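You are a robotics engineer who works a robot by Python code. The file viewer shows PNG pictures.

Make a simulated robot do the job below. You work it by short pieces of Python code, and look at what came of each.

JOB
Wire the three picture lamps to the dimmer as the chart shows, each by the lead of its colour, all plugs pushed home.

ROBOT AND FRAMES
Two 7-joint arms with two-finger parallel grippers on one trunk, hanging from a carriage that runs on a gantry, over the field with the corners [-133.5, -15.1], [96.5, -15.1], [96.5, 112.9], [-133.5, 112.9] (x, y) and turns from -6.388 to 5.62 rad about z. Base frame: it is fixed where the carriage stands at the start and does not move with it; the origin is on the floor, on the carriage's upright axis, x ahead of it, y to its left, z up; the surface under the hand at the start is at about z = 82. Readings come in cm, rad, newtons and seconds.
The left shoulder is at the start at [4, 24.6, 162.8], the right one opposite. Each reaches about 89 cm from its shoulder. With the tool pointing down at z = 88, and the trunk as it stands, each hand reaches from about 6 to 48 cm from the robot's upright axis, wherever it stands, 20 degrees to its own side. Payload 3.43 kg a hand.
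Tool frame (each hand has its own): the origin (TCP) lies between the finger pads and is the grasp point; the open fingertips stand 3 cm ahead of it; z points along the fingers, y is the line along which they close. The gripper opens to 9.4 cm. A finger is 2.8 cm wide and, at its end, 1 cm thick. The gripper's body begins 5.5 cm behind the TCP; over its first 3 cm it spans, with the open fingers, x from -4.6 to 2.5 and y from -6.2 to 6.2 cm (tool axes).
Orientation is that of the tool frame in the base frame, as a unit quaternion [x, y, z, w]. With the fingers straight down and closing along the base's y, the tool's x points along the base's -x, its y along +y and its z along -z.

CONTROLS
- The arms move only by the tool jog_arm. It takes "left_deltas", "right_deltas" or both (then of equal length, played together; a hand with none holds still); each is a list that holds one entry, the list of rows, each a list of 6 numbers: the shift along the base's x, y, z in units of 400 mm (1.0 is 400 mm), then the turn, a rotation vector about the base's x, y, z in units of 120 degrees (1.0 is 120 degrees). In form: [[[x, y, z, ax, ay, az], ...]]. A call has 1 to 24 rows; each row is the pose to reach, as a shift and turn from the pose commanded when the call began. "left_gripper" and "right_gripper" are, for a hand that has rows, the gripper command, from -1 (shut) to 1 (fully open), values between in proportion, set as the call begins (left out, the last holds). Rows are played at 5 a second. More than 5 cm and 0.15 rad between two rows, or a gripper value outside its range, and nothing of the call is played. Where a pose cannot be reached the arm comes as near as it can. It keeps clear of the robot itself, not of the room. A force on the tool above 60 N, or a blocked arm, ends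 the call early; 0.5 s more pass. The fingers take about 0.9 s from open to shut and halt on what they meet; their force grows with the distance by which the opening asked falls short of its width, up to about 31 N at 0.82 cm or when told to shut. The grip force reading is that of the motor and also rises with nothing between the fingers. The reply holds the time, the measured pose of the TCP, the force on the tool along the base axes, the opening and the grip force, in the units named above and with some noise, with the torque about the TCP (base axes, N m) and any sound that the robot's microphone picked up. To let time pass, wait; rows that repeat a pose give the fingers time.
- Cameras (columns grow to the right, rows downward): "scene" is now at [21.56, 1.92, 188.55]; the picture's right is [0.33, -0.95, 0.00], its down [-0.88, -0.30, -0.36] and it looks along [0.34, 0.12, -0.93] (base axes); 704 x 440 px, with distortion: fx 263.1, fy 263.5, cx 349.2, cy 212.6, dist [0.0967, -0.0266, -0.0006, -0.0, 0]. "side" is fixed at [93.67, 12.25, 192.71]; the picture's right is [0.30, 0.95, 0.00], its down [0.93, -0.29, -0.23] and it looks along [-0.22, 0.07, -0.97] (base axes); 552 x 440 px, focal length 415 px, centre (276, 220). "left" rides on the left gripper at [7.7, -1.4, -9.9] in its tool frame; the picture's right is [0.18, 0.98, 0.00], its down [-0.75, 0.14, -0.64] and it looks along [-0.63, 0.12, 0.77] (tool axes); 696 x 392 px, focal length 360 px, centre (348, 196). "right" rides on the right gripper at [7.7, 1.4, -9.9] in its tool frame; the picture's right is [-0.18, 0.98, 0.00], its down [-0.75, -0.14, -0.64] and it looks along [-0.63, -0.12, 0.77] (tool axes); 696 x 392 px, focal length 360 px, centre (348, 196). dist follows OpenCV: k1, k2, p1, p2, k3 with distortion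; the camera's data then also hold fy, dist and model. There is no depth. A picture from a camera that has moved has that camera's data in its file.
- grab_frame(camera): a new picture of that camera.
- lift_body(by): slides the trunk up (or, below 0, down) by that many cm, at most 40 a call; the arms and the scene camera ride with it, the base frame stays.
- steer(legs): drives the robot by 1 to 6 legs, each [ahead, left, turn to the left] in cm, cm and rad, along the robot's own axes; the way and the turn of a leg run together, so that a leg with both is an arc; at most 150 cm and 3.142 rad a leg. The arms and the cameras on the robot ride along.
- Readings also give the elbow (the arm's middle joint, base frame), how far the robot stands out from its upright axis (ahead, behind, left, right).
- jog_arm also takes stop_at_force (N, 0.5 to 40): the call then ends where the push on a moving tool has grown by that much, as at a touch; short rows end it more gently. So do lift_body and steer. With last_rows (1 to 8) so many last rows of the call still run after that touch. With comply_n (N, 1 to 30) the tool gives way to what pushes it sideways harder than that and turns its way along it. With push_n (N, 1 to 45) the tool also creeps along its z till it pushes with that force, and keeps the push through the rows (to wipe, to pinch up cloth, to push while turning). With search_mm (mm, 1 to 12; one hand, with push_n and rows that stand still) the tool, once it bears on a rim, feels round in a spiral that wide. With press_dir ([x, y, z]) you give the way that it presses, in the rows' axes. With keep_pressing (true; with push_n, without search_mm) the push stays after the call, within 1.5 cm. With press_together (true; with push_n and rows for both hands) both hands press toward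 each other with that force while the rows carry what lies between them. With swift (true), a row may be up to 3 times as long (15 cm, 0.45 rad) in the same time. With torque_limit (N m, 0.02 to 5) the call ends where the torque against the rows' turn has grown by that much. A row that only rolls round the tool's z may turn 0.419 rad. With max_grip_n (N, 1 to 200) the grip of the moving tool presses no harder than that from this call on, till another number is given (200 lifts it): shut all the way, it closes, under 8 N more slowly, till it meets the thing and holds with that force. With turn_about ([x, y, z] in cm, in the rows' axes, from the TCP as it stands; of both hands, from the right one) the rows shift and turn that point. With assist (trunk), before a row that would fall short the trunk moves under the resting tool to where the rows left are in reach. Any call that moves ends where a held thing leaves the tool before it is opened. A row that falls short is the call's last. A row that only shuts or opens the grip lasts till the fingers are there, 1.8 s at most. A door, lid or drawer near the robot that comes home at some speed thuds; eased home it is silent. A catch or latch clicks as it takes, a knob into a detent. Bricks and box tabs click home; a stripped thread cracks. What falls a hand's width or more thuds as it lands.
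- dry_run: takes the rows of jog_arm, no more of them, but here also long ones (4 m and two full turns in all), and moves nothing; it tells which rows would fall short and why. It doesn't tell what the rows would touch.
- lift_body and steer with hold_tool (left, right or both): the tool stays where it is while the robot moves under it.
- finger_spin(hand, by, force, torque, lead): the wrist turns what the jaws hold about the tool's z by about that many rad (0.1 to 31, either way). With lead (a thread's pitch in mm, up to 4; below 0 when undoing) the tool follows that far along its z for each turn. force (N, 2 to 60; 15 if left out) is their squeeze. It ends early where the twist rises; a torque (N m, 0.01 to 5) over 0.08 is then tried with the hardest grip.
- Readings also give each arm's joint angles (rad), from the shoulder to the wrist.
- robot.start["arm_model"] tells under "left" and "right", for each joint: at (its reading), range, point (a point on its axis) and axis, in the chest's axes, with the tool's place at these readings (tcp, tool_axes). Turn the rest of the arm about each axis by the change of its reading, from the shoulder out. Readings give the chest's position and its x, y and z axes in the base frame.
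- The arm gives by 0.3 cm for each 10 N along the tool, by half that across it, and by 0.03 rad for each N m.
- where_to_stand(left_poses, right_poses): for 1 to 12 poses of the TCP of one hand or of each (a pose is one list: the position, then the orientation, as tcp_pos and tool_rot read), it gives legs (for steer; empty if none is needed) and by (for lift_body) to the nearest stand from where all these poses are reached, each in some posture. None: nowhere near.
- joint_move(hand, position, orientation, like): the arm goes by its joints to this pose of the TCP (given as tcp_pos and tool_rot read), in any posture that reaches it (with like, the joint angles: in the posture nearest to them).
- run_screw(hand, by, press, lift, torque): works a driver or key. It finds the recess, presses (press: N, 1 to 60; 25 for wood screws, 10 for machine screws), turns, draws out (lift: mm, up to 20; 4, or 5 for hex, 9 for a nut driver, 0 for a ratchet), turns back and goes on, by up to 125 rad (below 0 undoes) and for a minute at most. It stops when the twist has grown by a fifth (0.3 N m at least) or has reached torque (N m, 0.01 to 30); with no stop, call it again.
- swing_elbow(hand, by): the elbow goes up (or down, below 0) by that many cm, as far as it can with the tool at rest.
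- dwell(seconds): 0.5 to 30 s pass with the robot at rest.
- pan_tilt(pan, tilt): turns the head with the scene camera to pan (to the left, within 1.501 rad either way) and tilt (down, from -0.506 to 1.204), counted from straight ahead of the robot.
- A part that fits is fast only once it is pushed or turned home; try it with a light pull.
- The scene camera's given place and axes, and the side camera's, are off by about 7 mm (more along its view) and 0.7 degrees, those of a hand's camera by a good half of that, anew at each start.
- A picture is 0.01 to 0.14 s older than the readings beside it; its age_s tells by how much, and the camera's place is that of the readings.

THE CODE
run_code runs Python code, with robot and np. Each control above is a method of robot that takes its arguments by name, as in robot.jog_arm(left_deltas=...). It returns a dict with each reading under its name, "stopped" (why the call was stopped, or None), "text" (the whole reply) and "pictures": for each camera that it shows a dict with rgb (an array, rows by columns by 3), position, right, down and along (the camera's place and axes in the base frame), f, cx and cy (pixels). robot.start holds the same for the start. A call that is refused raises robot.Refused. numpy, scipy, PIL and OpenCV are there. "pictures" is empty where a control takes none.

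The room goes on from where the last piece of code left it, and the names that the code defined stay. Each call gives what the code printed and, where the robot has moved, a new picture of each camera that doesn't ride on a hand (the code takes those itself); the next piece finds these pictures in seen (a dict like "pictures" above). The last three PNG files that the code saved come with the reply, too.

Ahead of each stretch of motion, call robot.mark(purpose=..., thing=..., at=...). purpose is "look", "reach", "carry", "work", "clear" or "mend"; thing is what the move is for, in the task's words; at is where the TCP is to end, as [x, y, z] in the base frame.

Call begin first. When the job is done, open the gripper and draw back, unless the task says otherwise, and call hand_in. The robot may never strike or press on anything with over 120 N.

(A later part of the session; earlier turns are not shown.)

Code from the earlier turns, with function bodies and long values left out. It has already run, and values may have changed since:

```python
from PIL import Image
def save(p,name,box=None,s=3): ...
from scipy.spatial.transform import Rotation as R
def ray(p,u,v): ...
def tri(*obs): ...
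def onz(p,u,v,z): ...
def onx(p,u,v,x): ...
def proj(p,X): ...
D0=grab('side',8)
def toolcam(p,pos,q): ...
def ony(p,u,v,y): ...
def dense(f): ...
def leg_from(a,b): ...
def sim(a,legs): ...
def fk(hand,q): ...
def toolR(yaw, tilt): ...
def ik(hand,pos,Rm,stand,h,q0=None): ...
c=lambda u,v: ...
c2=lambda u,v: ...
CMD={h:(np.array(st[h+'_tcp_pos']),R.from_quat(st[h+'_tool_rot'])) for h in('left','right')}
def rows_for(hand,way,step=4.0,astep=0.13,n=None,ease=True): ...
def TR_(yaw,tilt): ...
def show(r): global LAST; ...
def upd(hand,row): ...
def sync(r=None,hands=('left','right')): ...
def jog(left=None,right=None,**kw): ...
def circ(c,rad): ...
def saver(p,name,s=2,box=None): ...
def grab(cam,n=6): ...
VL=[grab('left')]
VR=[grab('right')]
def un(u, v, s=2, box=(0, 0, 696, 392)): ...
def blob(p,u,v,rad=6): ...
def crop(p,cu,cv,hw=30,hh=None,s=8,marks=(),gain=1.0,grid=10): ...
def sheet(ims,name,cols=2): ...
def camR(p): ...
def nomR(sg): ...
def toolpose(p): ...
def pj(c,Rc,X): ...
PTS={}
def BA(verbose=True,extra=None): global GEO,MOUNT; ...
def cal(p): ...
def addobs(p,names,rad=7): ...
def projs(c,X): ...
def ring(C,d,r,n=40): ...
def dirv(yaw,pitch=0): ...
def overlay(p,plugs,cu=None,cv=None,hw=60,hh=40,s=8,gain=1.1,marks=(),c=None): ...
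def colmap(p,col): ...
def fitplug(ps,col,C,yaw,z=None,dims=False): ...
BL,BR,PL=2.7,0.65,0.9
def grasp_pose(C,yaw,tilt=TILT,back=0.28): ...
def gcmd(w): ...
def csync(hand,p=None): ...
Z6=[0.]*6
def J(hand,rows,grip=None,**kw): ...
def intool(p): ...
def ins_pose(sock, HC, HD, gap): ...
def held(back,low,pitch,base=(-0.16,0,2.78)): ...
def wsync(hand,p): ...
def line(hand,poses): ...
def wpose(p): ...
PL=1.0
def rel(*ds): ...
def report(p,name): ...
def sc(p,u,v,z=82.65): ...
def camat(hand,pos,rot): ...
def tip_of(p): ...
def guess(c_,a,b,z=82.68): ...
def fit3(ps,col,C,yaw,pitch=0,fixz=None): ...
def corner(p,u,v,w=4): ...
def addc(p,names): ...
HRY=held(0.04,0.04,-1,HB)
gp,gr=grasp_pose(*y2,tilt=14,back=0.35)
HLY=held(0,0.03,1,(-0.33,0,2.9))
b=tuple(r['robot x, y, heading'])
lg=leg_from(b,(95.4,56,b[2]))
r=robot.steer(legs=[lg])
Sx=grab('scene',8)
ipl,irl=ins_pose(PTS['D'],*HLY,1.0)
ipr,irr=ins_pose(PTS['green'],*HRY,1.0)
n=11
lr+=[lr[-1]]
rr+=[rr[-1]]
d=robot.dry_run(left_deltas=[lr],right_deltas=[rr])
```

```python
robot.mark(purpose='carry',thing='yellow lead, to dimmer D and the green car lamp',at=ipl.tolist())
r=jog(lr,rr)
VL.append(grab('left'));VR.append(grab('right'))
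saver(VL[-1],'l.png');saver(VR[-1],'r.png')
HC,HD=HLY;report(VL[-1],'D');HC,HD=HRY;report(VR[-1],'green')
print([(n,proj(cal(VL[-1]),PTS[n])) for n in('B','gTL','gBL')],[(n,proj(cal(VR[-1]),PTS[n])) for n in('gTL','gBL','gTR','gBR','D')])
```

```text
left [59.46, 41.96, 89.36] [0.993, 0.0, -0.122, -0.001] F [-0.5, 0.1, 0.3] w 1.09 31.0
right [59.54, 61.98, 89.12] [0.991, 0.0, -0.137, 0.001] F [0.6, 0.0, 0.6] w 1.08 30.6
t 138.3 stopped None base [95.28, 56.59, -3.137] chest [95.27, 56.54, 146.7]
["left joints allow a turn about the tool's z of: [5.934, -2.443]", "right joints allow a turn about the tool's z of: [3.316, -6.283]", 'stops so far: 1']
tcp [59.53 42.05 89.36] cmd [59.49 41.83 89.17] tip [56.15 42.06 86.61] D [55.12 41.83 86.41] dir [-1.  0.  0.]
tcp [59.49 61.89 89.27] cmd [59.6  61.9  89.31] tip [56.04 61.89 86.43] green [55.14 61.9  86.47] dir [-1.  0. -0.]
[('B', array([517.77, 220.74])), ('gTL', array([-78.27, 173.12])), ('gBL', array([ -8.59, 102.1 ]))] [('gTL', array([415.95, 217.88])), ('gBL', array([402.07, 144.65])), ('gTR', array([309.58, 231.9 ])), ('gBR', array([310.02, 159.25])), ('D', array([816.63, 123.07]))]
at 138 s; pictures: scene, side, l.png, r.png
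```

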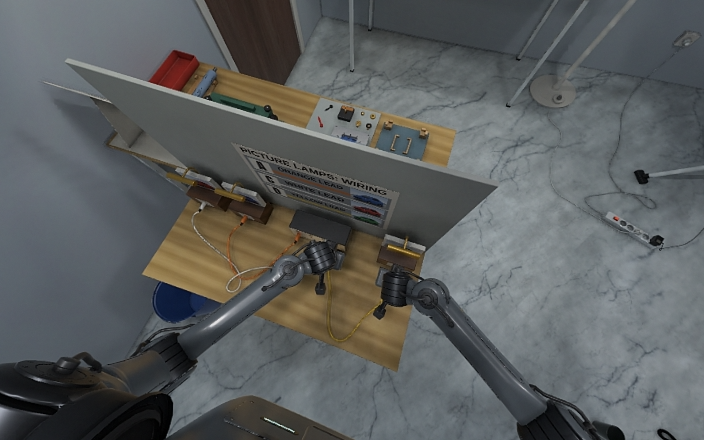

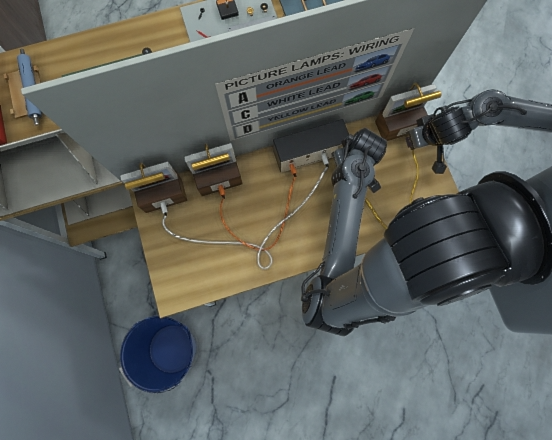

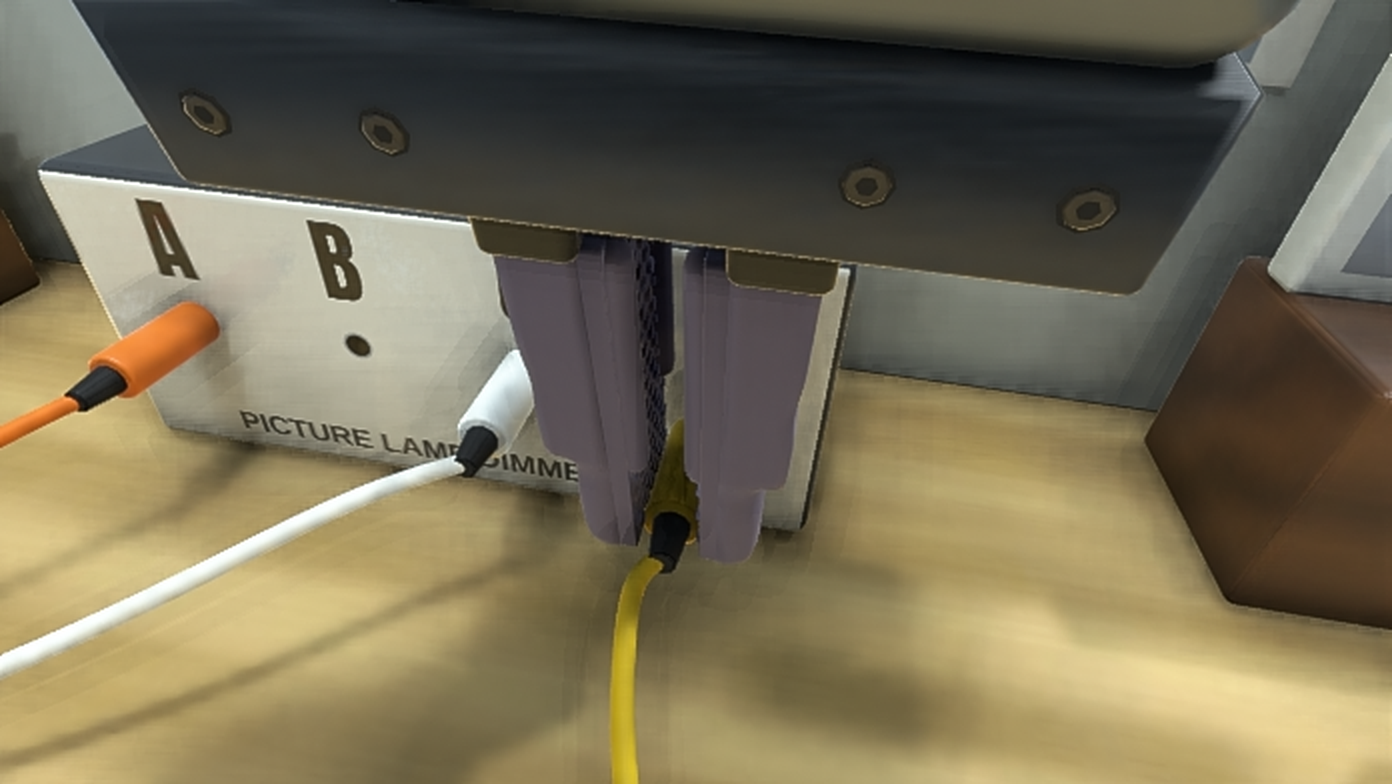

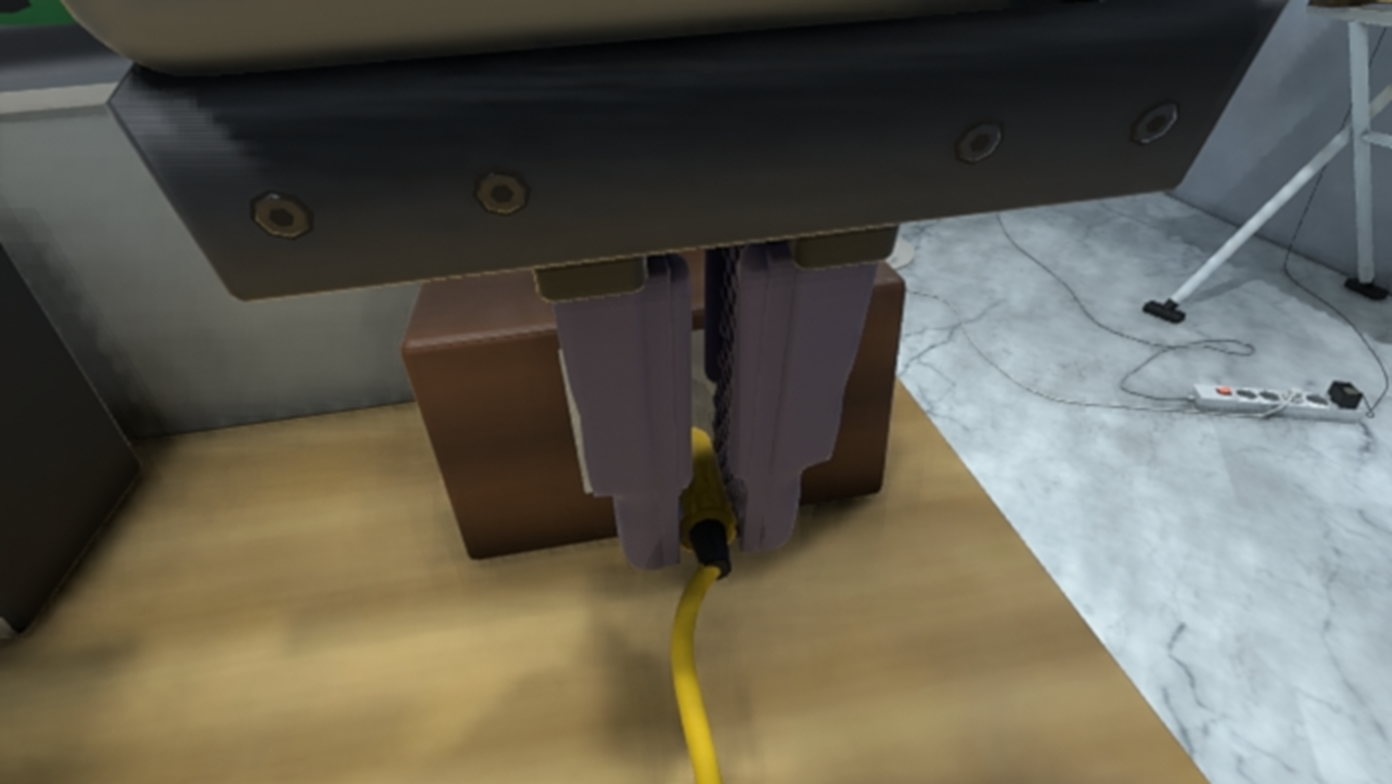

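```python
addobs(VL[-1],['B'],rad=11)
p=VR[-1]
sheet([crop(p,*proj(cal(p),PTS[n]),14,14,20,[proj(cal(p),PTS[n])],1.8,grid=5) for n in('gTL','gBL')],'a.png')
BA(False);HC,HD=HLY;report(VL[-1],'D')
```

```text
B pred [517.77 220.74] seen [516.45 218.63]
tcp [59.51 42.01 89.42] cmd [59.49 41.83 89.17] tip [56.13 42.02 86.67] D [55.11 41.84 86.39] dir [-1.  0.  0.]
at 138 s; pictures: a.png
```

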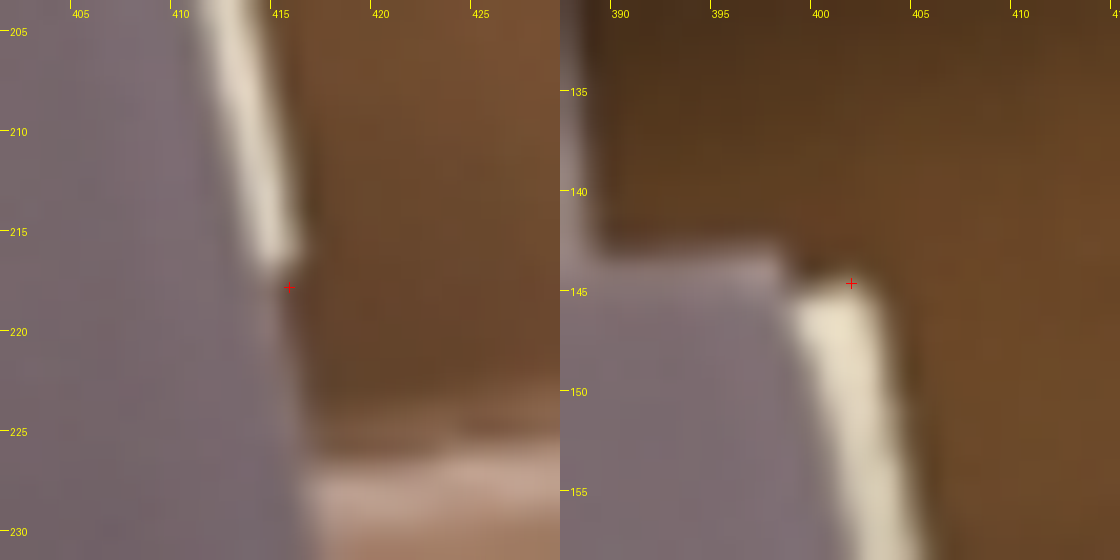

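```python
dl=np.array([-0.72,-0.09,-0.12]);dr=np.array([-0.68,0,0.0])
robot.mark(purpose='work',thing='yellow plug into dimmer D',at=ins_pose(PTS['D'],*HLY,-PL)[0].tolist())
r=jog(rel(dl*[.5,.8,.8],dl),rel(dr*.5,dr),stop_at_force=5)
VL.append(grab('left'));p=VL[-1];addobs(p,['B'],rad=11);BA(False);HC,HD=HLY;report(p,'D')
e=PTS['D']-tip_of(p)
if np.hypot(e[1],e[2])<0.17:
    r=J('left',[Z6]*2,push_n=15,search_mm=3,press_dir=[-1,0,0])
    VL.append(grab('left'));p=VL[-1];addobs(p,['B'],rad=11);BA(False);report(p,'D')
    overlay(p,[(HC,HD)],hw=50,hh=60,s=7,gain=1.4,c=intool(p),marks=[proj(cal(p),PTS['D'])]).save('a.png')
```

```text
left [58.73, 41.71, 89.06] [0.992, 0.0, -0.122, 0.0] F [1.1, 0.3, 0.0] w 1.09 31.4
right [59.12, 61.99, 89.22] [0.991, 0.0, -0.137, 0.001] F [-0.2, 0.2, -0.2] w 1.08 31.0
t 139.1 stopped None base [95.28, 56.59, -3.137] chest [95.25, 56.55, 146.69]
["left joints allow a turn about the tool's z of: [5.934, -2.443]", "right joints allow a turn about the tool's z of: [3.316, -6.283]", 'stops so far: 1']
B pred [523.71 216.7 ] seen [521.79 215.1 ]
tcp [58.75 41.83 89.11] cmd [58.77 41.74 89.05] tip [55.38 41.83 86.35] D [55.1  41.85 86.37] dir [-1.  0.  0.]
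left [57.58, 41.84, 89.26] [0.996, -0.003, -0.085, -0.004] F [3.9, -0.6, -0.5] w 1.09 30.5
right [59.04, 61.83, 89.29] [0.991, 0.0, -0.137, 0.001] F [0.2, -0.4, -0.3] w 1.08 31.3
t 143.4 stopped stopped in row 2 (left hand): it sank and bears again, or is held from two sides; the commanded pose is now the measured one base [95.27, 56.59, -3.137] chest [95.3, 56.53, 146.69]
["left joints allow a turn about the tool's z of: [5.934, -2.618]", 'the left tool went since the first touch: [-1.01, 0.02, 0.25]', 'heard: snap', 'stops so far: 1', 'stopped in row 2 (left hand): it sank and bears again, or is held from two sides; the commanded pose is now the measured one']
B pred [531.95 202.77] seen [535.85 202.51]
tcp [57.54 41.83 89.4 ] cmd [57.58 41.84 89.26] tip [54.38 41.87 86.4 ] D [55.13 41.84 86.39] dir [-1.    0.01 -0.07]
at 143 s; pictures: scene, side, a.png
```

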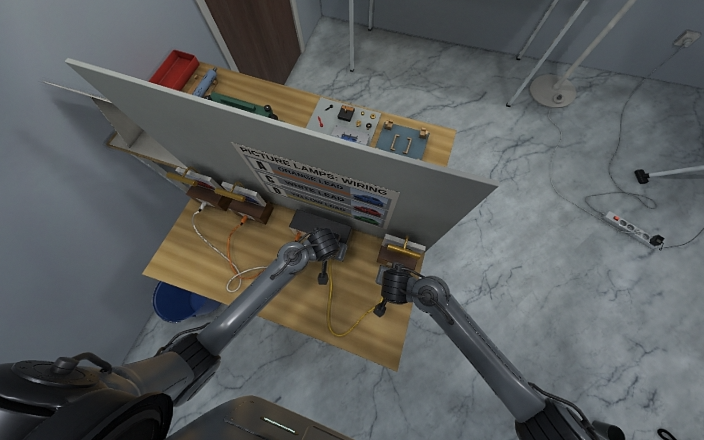

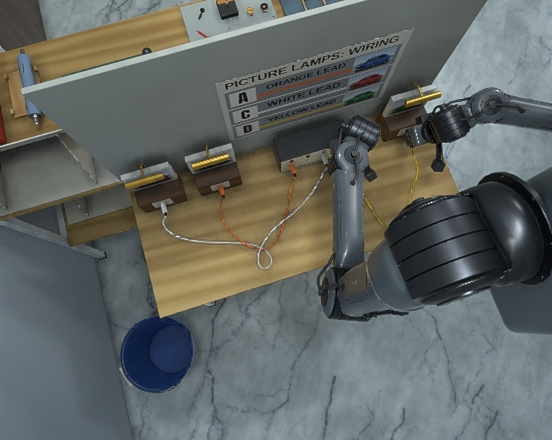

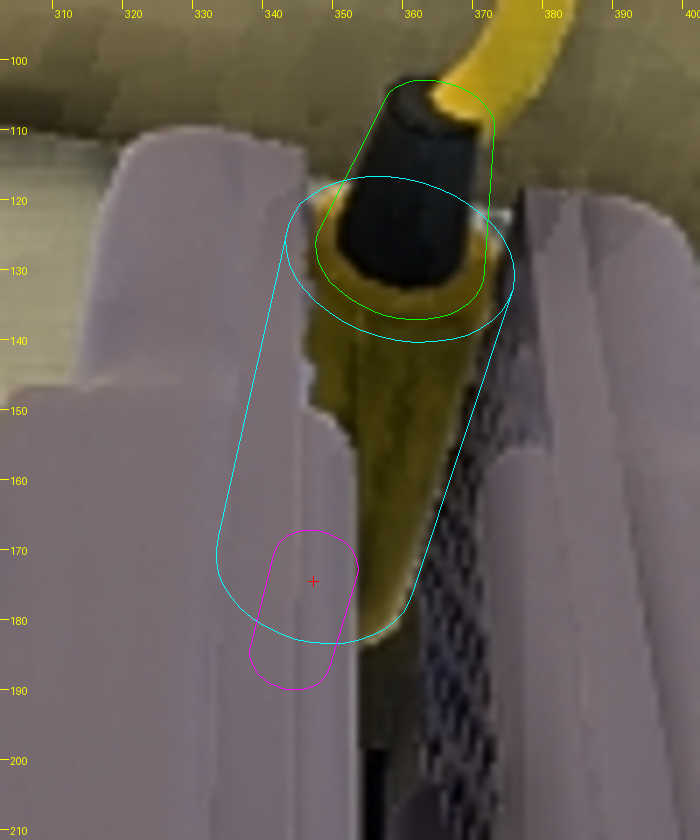

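```python
robot.mark(purpose='work',thing='yellow plug in dimmer D, light pull',at=(CMD['left'][0]+[0.46,0,0]).tolist())
r=J('left',rel((0.15,0,-.01),(0.32,0,-.03),(0.46,0,-.05),(0.46,0,-.05),(0.46,0,-.05)))
p=grab('left');print(np.round(blob(p,535.85,202.5,rad=11),2))
```

```text
left [57.61, 41.82, 89.24] [0.996, -0.004, -0.09, -0.005] F [-2.3, 0.5, -1.5] w 1.06 31.1
right [58.96, 61.84, 89.42] [0.991, 0.0, -0.137, 0.001] F [-0.6, 0.0, 0.0] w 1.08 31.2
t 144.5 stopped None base [95.27, 56.59, -3.137] chest [95.23, 56.55, 146.69]
["left joints allow a turn about the tool's z of: [5.934, -2.618]", 'stops so far: 1']
[536.06 203.01]
at 145 s; pictures: scene, side
```

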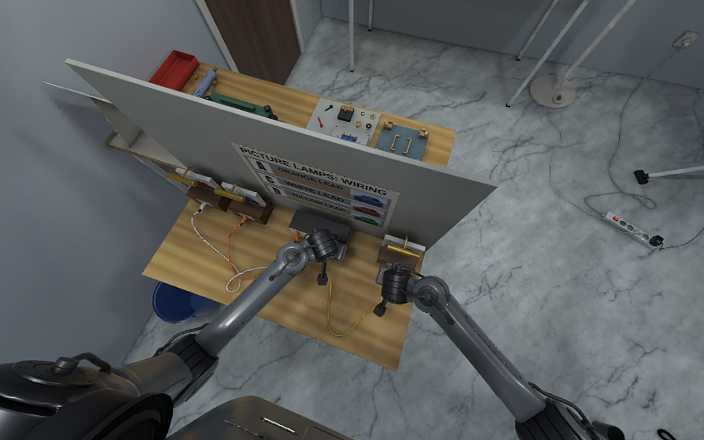

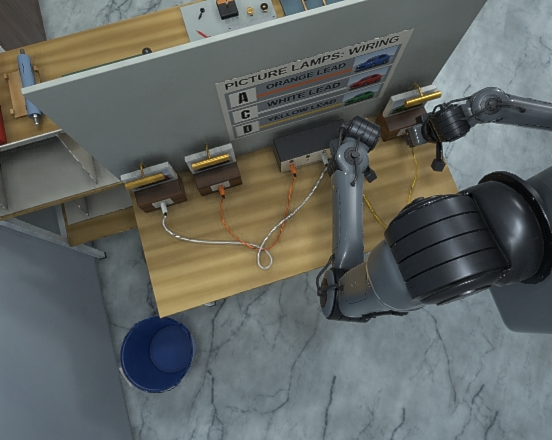

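```python
c0=CMD['left'][0]
lr=rows_for('left',[(c0+[1.0,0,2.8],CMD['left'][1]),((69,39,101),TR_(np.pi,14))],step=2.6)
d=robot.dry_run(left_deltas=[lr]);print(d['text'])
robot.mark(purpose='clear',thing='yellow plug in dimmer D',at=[69,39,101])
r=J('left',[Z6],grip=gcmd(2.8))
r=J('left',lr)
VL.append(grab('left'));saver(VL[-1],'l.png')
VR.append(grab('right'));p=VR[-1];HC,HD=HRY;report(p,'green')
print([proj(cal(p),PTS[n]) for n in('gTL','gBL')])
sheet([crop(p,*proj(cal(p),PTS[n]),14,14,20,[proj(cal(p),PTS[n])],1.8,grid=5) for n in('gTL','gBL')],'a.png')
```

```text
every row is in reach
left [57.73, 41.65, 89.47] [0.996, -0.004, -0.09, -0.005] F [0.1, 0.2, -0.2] w 2.78 0.2
right [59.0, 61.82, 89.41] [0.991, 0.0, -0.137, 0.001] F [-0.1, -0.5, 0.0] w 1.08 31.0
t 145.3 stopped None base [95.28, 56.59, -3.137] chest [95.26, 56.54, 146.7]
["left joints allow a turn about the tool's z of: [5.934, -2.618]", 'stops so far: 1']
left [68.69, 38.91, 101.26] [0.992, -0.001, -0.122, -0.001] F [-0.5, -0.4, 0.2] w 2.78 0.0
right [59.0, 61.84, 89.41] [0.991, 0.0, -0.137, 0.001] F [-1.3, -0.6, 0.3] w 1.08 31.1
t 147.4 stopped None base [95.28, 56.59, -3.137] chest [95.26, 56.55, 146.69]
["left joints allow a turn about the tool's z of: [4.189, -3.142]", 'stops so far: 1']
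tcp [59.   61.78 89.56] cmd [58.92 61.9  89.31] tip [55.55 61.78 86.71] green [55.16 61.92 86.46] dir [-1.  0. -0.]
[array([411.89, 206.92]), array([398.49, 134.17])]
at 147 s; pictures: scene, side, l.png, a.png
```

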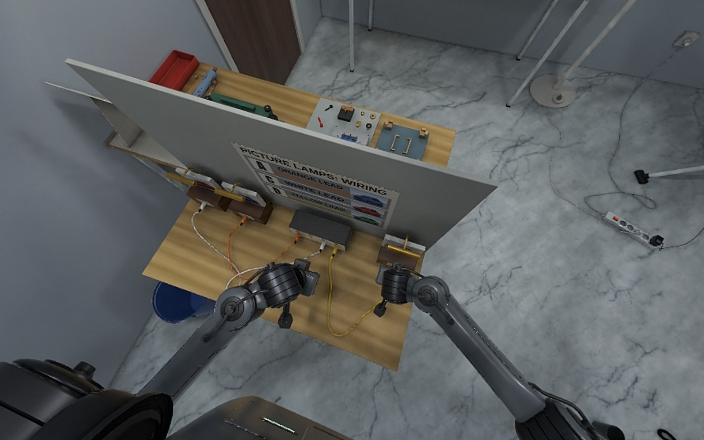

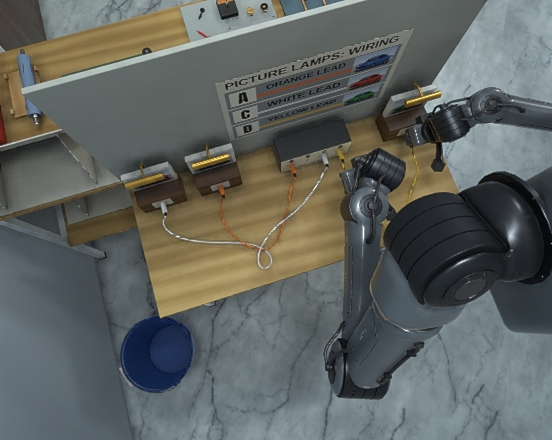

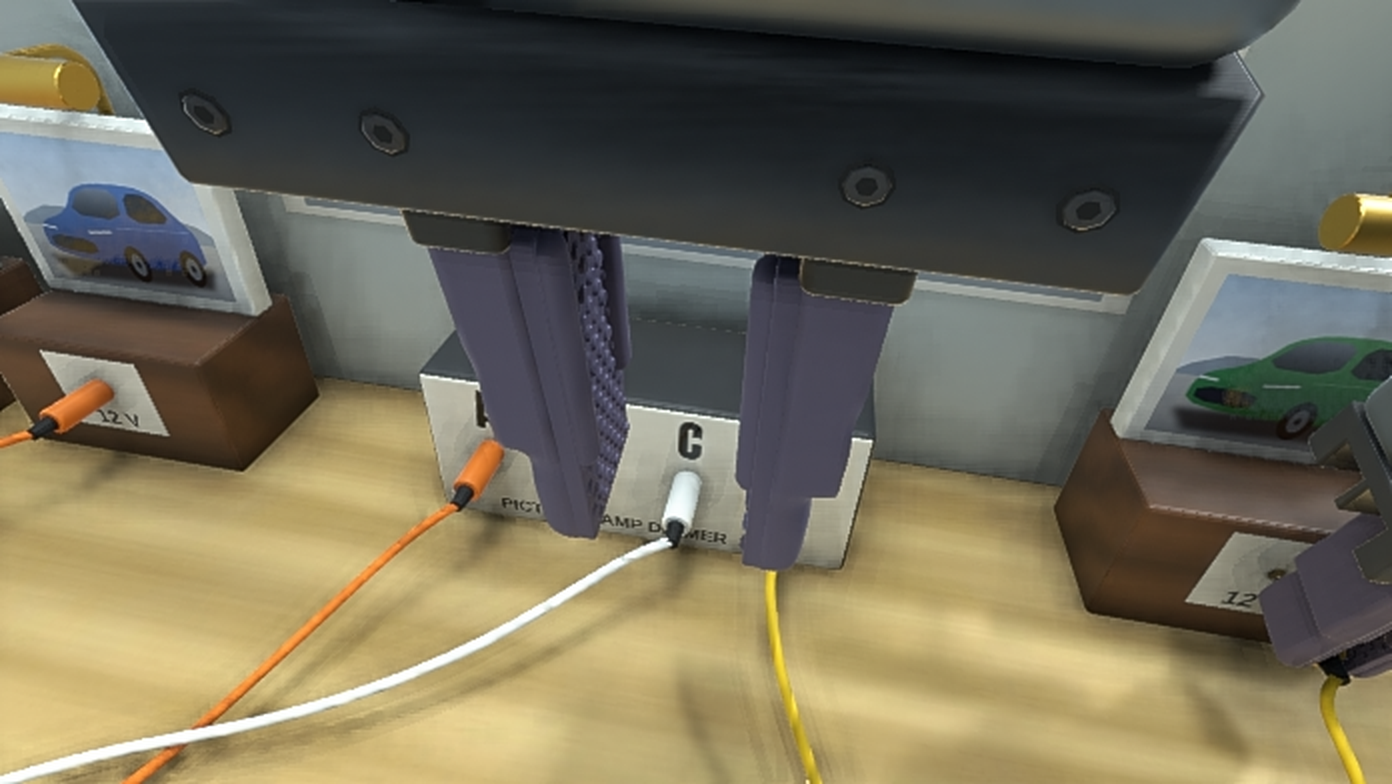

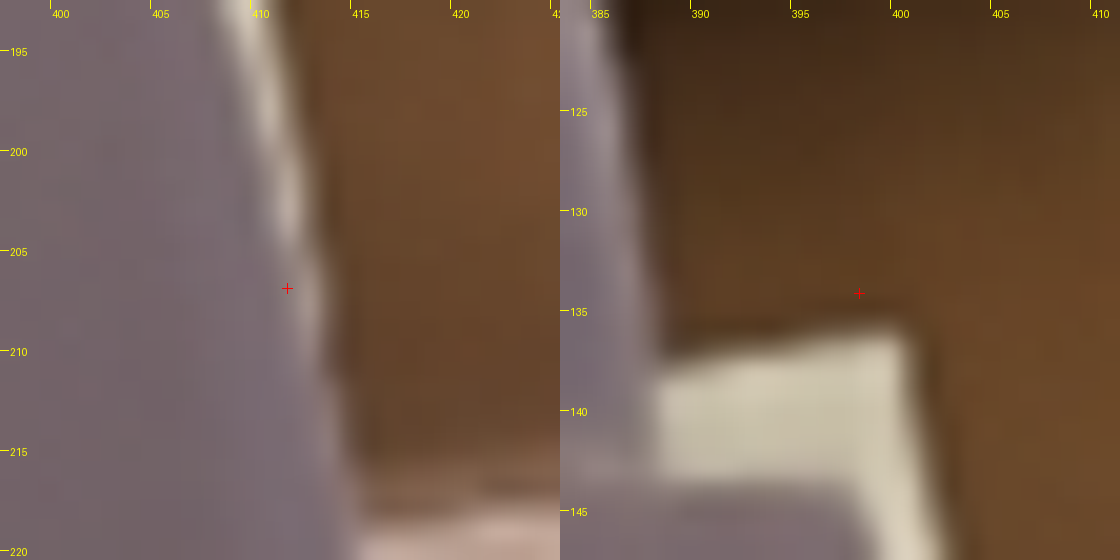

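```python
robot.mark(purpose='work',thing='yellow plug into the green car lamp',at=ins_pose(PTS['green'],*HRY,-PL)[0].tolist())
r=J('right',rel((-0.15,0.04,-0.12)))
r=J('right',[Z6]*2,push_n=15,search_mm=3,press_dir=[-1,0,0])
VR.append(grab('right'));p=VR[-1];report(p,'green');saver(p,'r.png')
overlay(p,[(HC,HD)],hw=50,hh=60,s=7,gain=1.4,c=intool(p),marks=[proj(cal(p),PTS['green'])]).save('a.png')
```

```text
left [68.69, 38.9, 101.25] [0.992, -0.001, -0.122, -0.001] F [0.5, 0.3, -0.5] w 2.78 0.0
right [58.82, 61.77, 89.16] [0.991, 0.0, -0.137, 0.001] F [-0.4, 1.1, -0.2] w 1.08 31.4
t 147.8 stopped None base [95.28, 56.59, -3.137] chest [95.26, 56.54, 146.69]
["right joints allow a turn about the tool's z of: [3.316, -6.283]", 'stops so far: 1']
left [68.73, 38.83, 101.13] [0.993, -0.001, -0.121, -0.001] F [0.5, 1.0, 0.1] w 2.78 0.0
right [57.59, 61.92, 89.31] [0.995, 0.003, -0.1, 0.0] F [3.5, -0.6, -1.0] w 1.08 30.9
t 151.6 stopped stopped in row 2 (right hand): it sank and bears again, or is held from two sides; the commanded pose is now the measured one base [95.27, 56.59, -3.137] chest [95.3, 56.54, 146.69]
["right joints allow a turn about the tool's z of: [3.316, -6.109]", 'the right tool went since the first touch: [-0.87, 0.01, 0.16]', 'heard: snap', 'stops so far: 1', 'stopped in row 2 (right hand): it sank and bears again, or is held from two sides; the commanded pose is now the measured one']
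tcp [57.53 61.83 89.36] cmd [57.59 61.92 89.31] tip [54.3  61.81 86.27] green [55.16 61.92 86.46] dir [-1.   -0.01 -0.08]
at 152 s; pictures: scene, side, r.png, a.png
```

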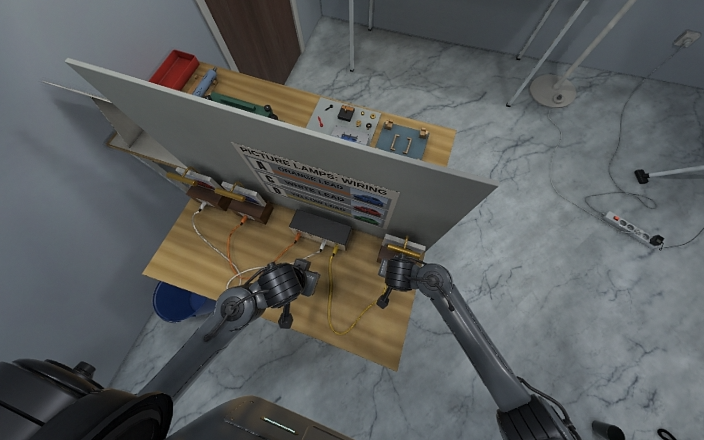

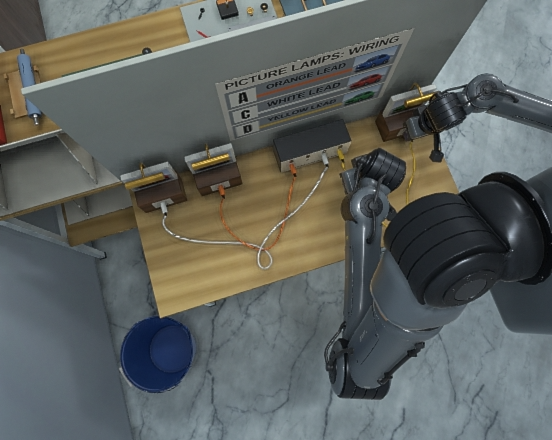

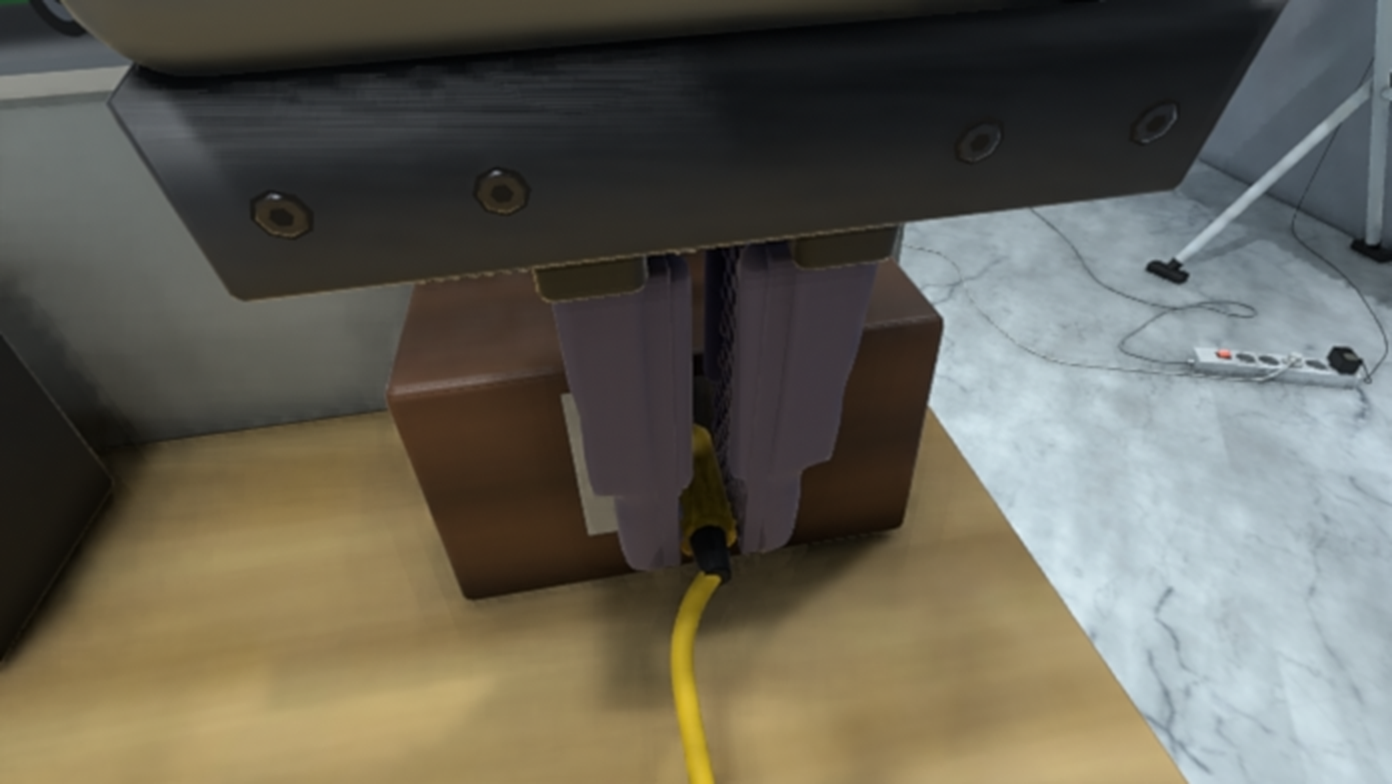

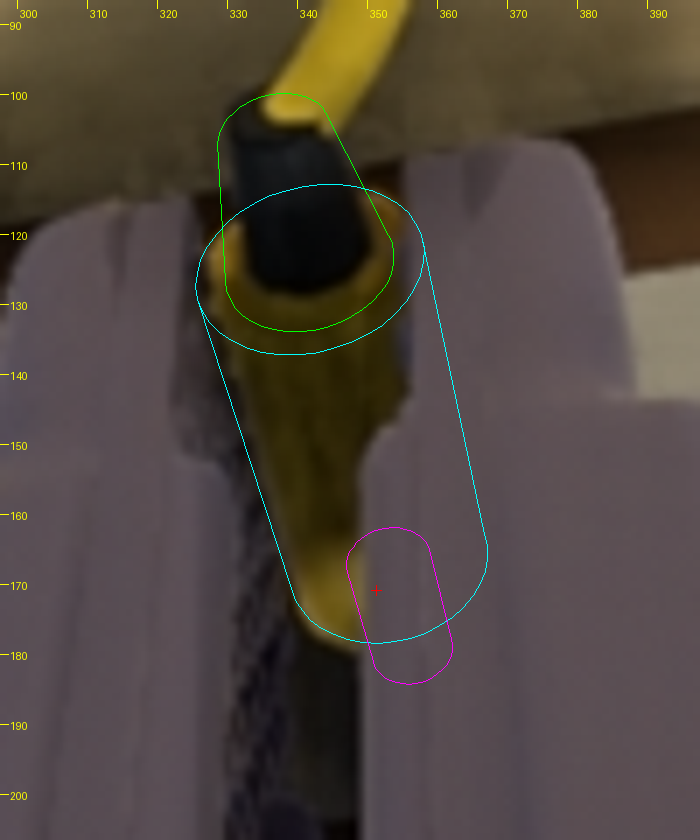

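```python
c_before=corner(p,*un(589,534))
robot.mark(purpose='work',thing='yellow plug in the green car lamp, light pull',at=(CMD['right'][0]+[0.44,0,0]).tolist())
r=J('right',rel((0.15,0,-.01),(0.3,0,-.03),(0.44,0,-.06),(0.44,0,-.06),(0.44,0,-.06)))
p=grab('right');print(c_before,corner(p,*c_before))
```

```text
left [68.67, 38.95, 101.18] [0.992, -0.001, -0.122, -0.001] F [-0.5, 0.4, -0.1] w 2.78 0.0
right [57.61, 61.92, 89.3] [0.995, 0.002, -0.102, 0.002] F [-2.8, -0.4, -3.4] w 1.08 30.7
t 152.7 stopped None base [95.27, 56.59, -3.135] chest [95.24, 56.53, 146.69]
["right joints allow a turn about the tool's z of: [3.316, -6.109]", 'stops so far: 1']
(401.0518798828125, 123.64507293701172) (401.2272033691406, 123.4035873413086)
at 153 s; pictures: scene, side
```

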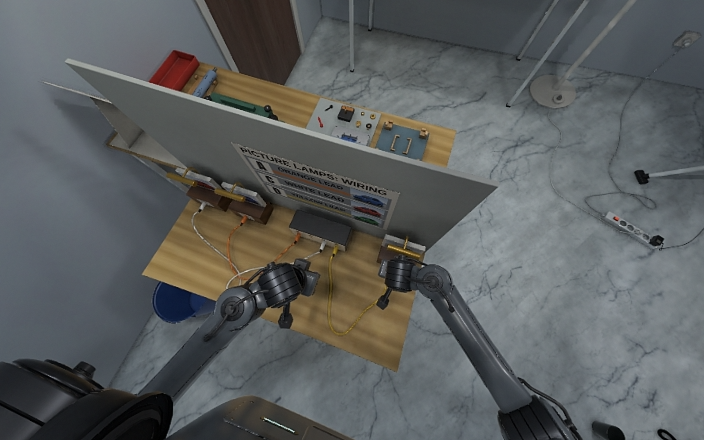

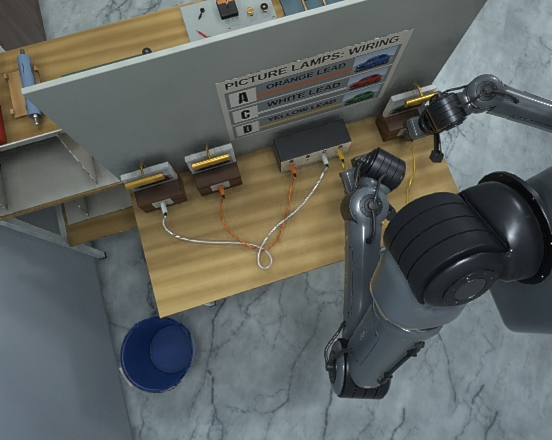

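```python
c0=CMD['right'][0]
rr=rows_for('right',[(c0+[1.3,0,2.6],CMD['right'][1]),((70,61,103),TR_(np.pi,14))],step=2.6)
lr=rows_for('left',[((70,37,103),TR_(np.pi,14))],n=len(rr))
d=robot.dry_run(left_deltas=[lr],right_deltas=[rr]);print(d['text'])
robot.mark(purpose='clear',thing='yellow plug in the green car lamp',at=[70,61,103])
r=J('right',[Z6],grip=gcmd(3.0))
r=jog(lr,rr,left_gripper=1,right_gripper=1)
VL.append(grab('left'));VR.append(grab('right'));saver(VL[-1],'l.png');saver(VR[-1],'r.png')
ims=[]
for v,ns in((VL[-1],('blue','A','C','D','green')),(VR[-1],('C','D','green'))):
    for n in ns: ims.append(overlay(v,[(PTS[n]+[BL/2,0,0],dirv(np.pi))],hw=30,hh=30,s=7,gain=1.1))
sheet(ims,'v.png',4)
```

```text
every row is in reach
left [68.69, 38.97, 101.16] [0.992, -0.001, -0.122, -0.001] F [0.1, 0.3, -0.1] w 2.78 0.2
right [57.61, 61.91, 89.3] [0.995, 0.002, -0.102, 0.002] F [0.4, -0.1, -0.1] w 3.0 0.0
t 153.9 stopped None base [95.28, 56.59, -3.137] chest [95.26, 56.54, 146.69]
["right joints allow a turn about the tool's z of: [3.316, -6.109]", 'stops so far: 1']
left [69.67, 36.85, 103.13] [0.992, -0.002, -0.123, -0.003] F [-0.8, 0.8, 0.2] w 9.38 0.0
right [69.85, 61.14, 103.14] [0.992, 0.001, -0.124, 0.001] F [0.1, 0.0, 0.1] w 9.32 0.1
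t 156.2 stopped None base [95.28, 56.59, -3.137] chest [95.25, 56.54, 146.72]
["left joints allow a turn about the tool's z of: [2.967, -2.793]", "right joints allow a turn about the tool's z of: [1.571, -0.873]", 'stops so far: 1']
at 156 s; pictures: scene, side, l.png, r.png, v.png
```

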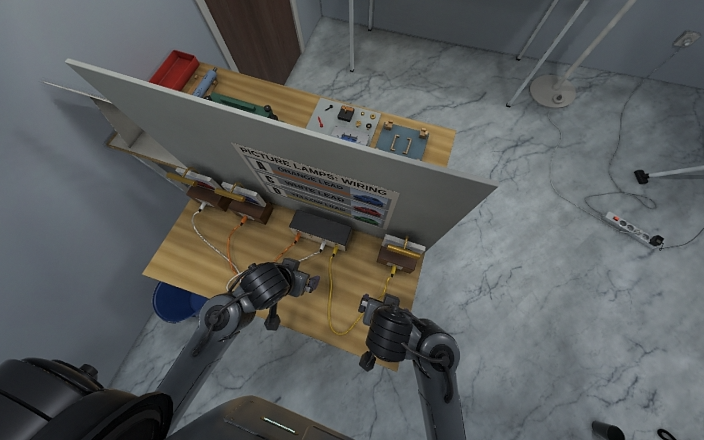

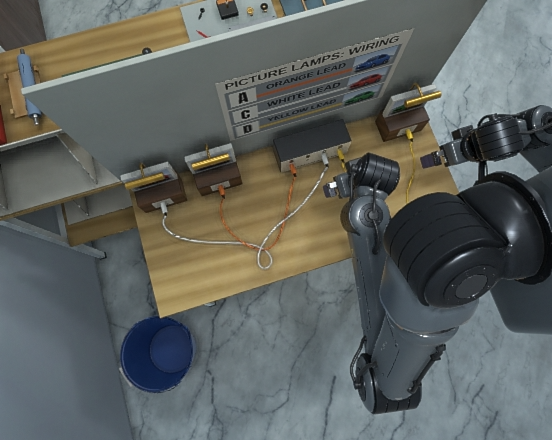

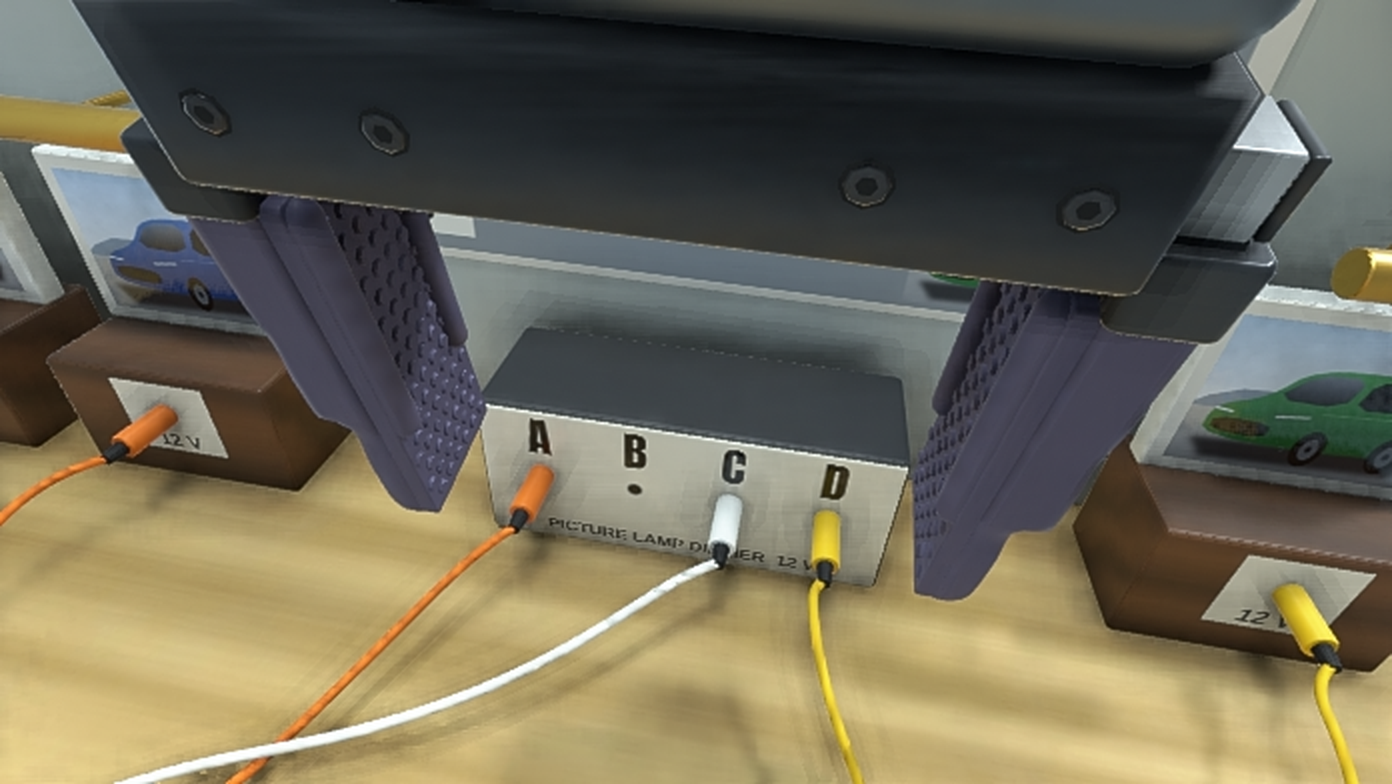

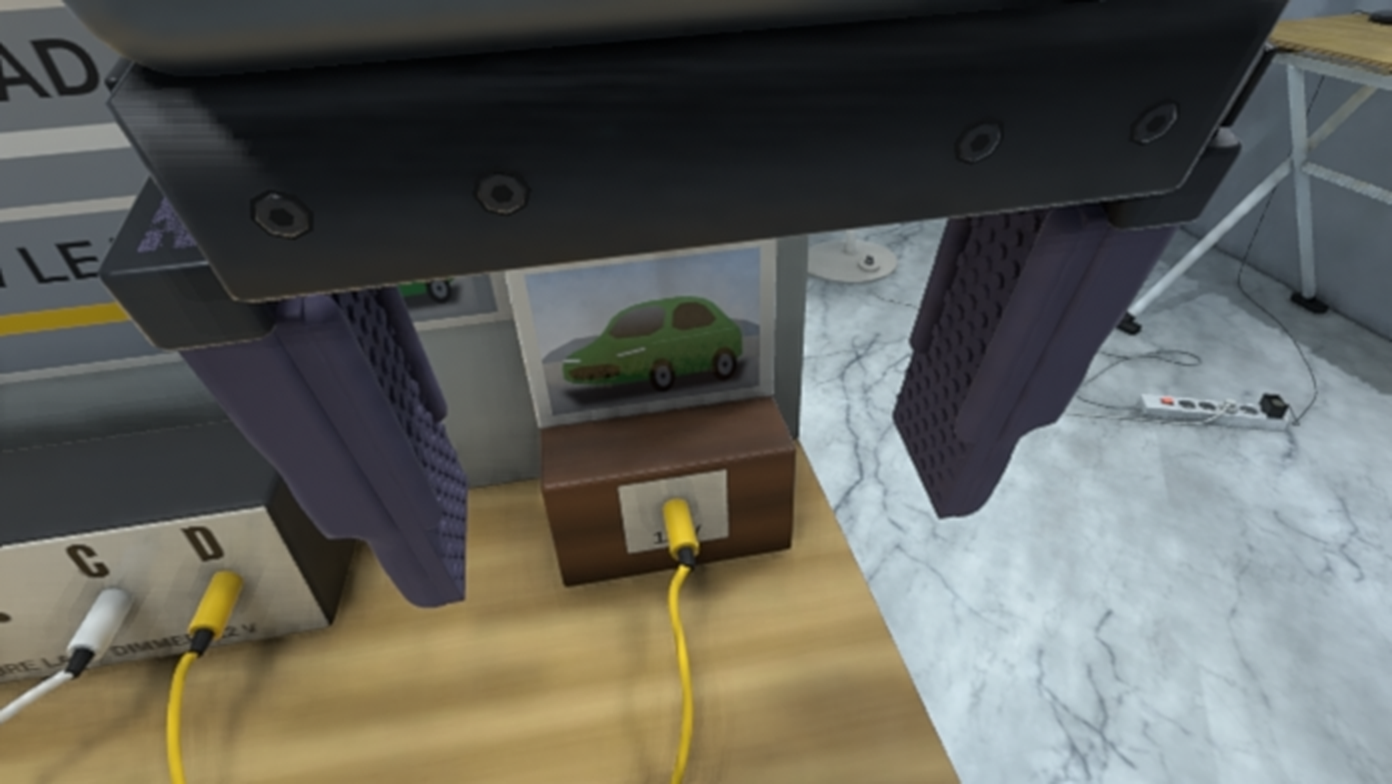

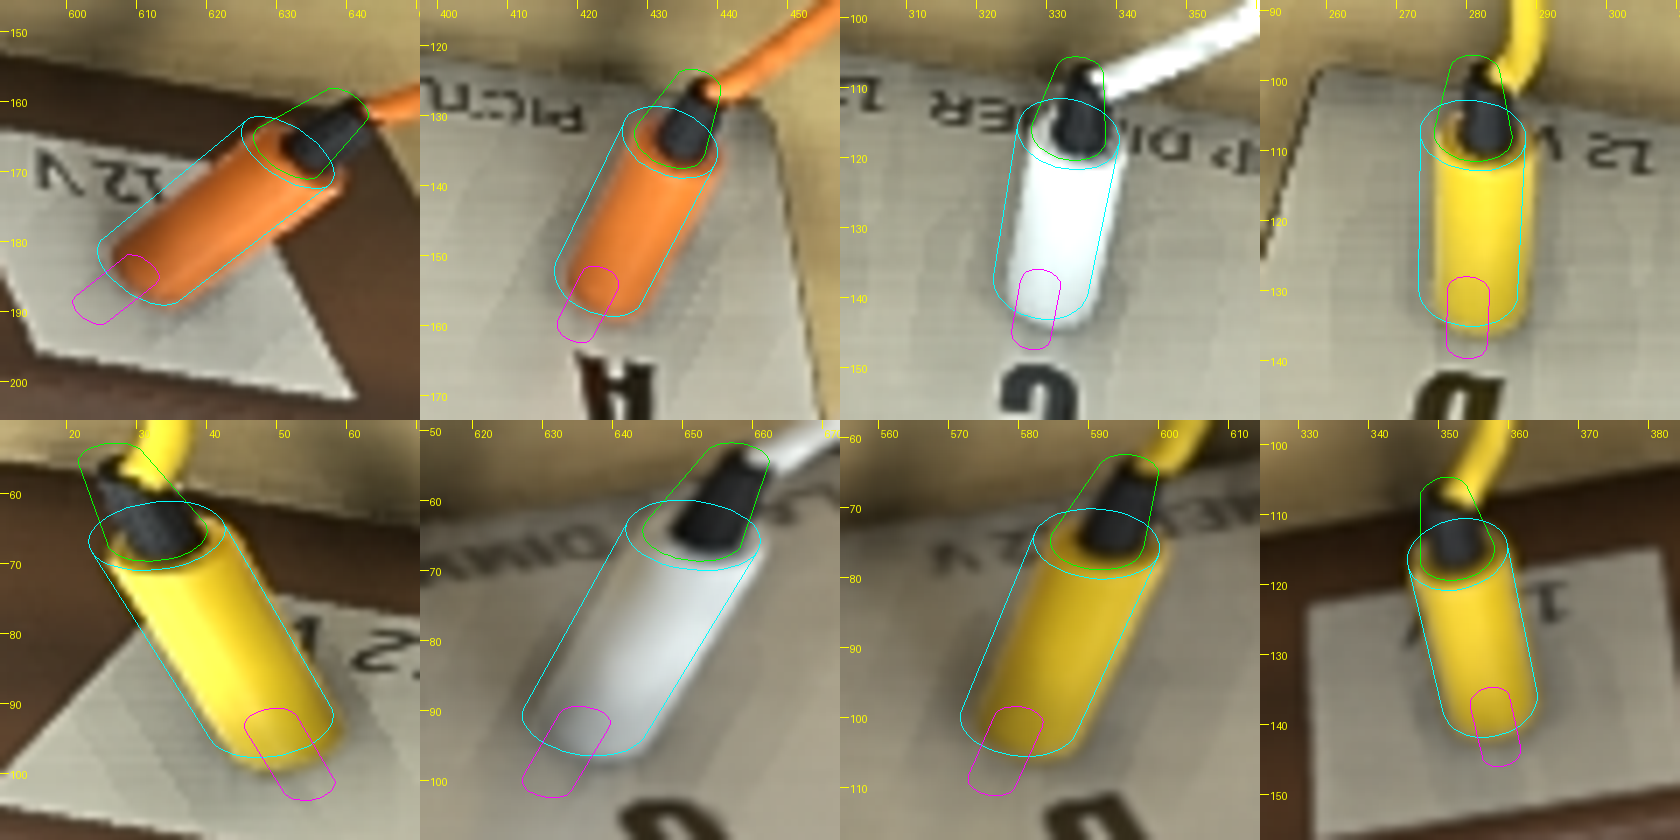

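```python
D1=grab('side',8)
a=Image.fromarray(D0['rgb']).crop((110,20,450,290)).resize((1190,945),Image.LANCZOS);b=Image.fromarray(D1['rgb']).crop((110,20,450,290)).resize((1190,945),Image.LANCZOS)
b.save('a.png');Image.blend(a,b,.5).save('b.png')
```

```text
at 156 s; pictures: a.png, b.png
```

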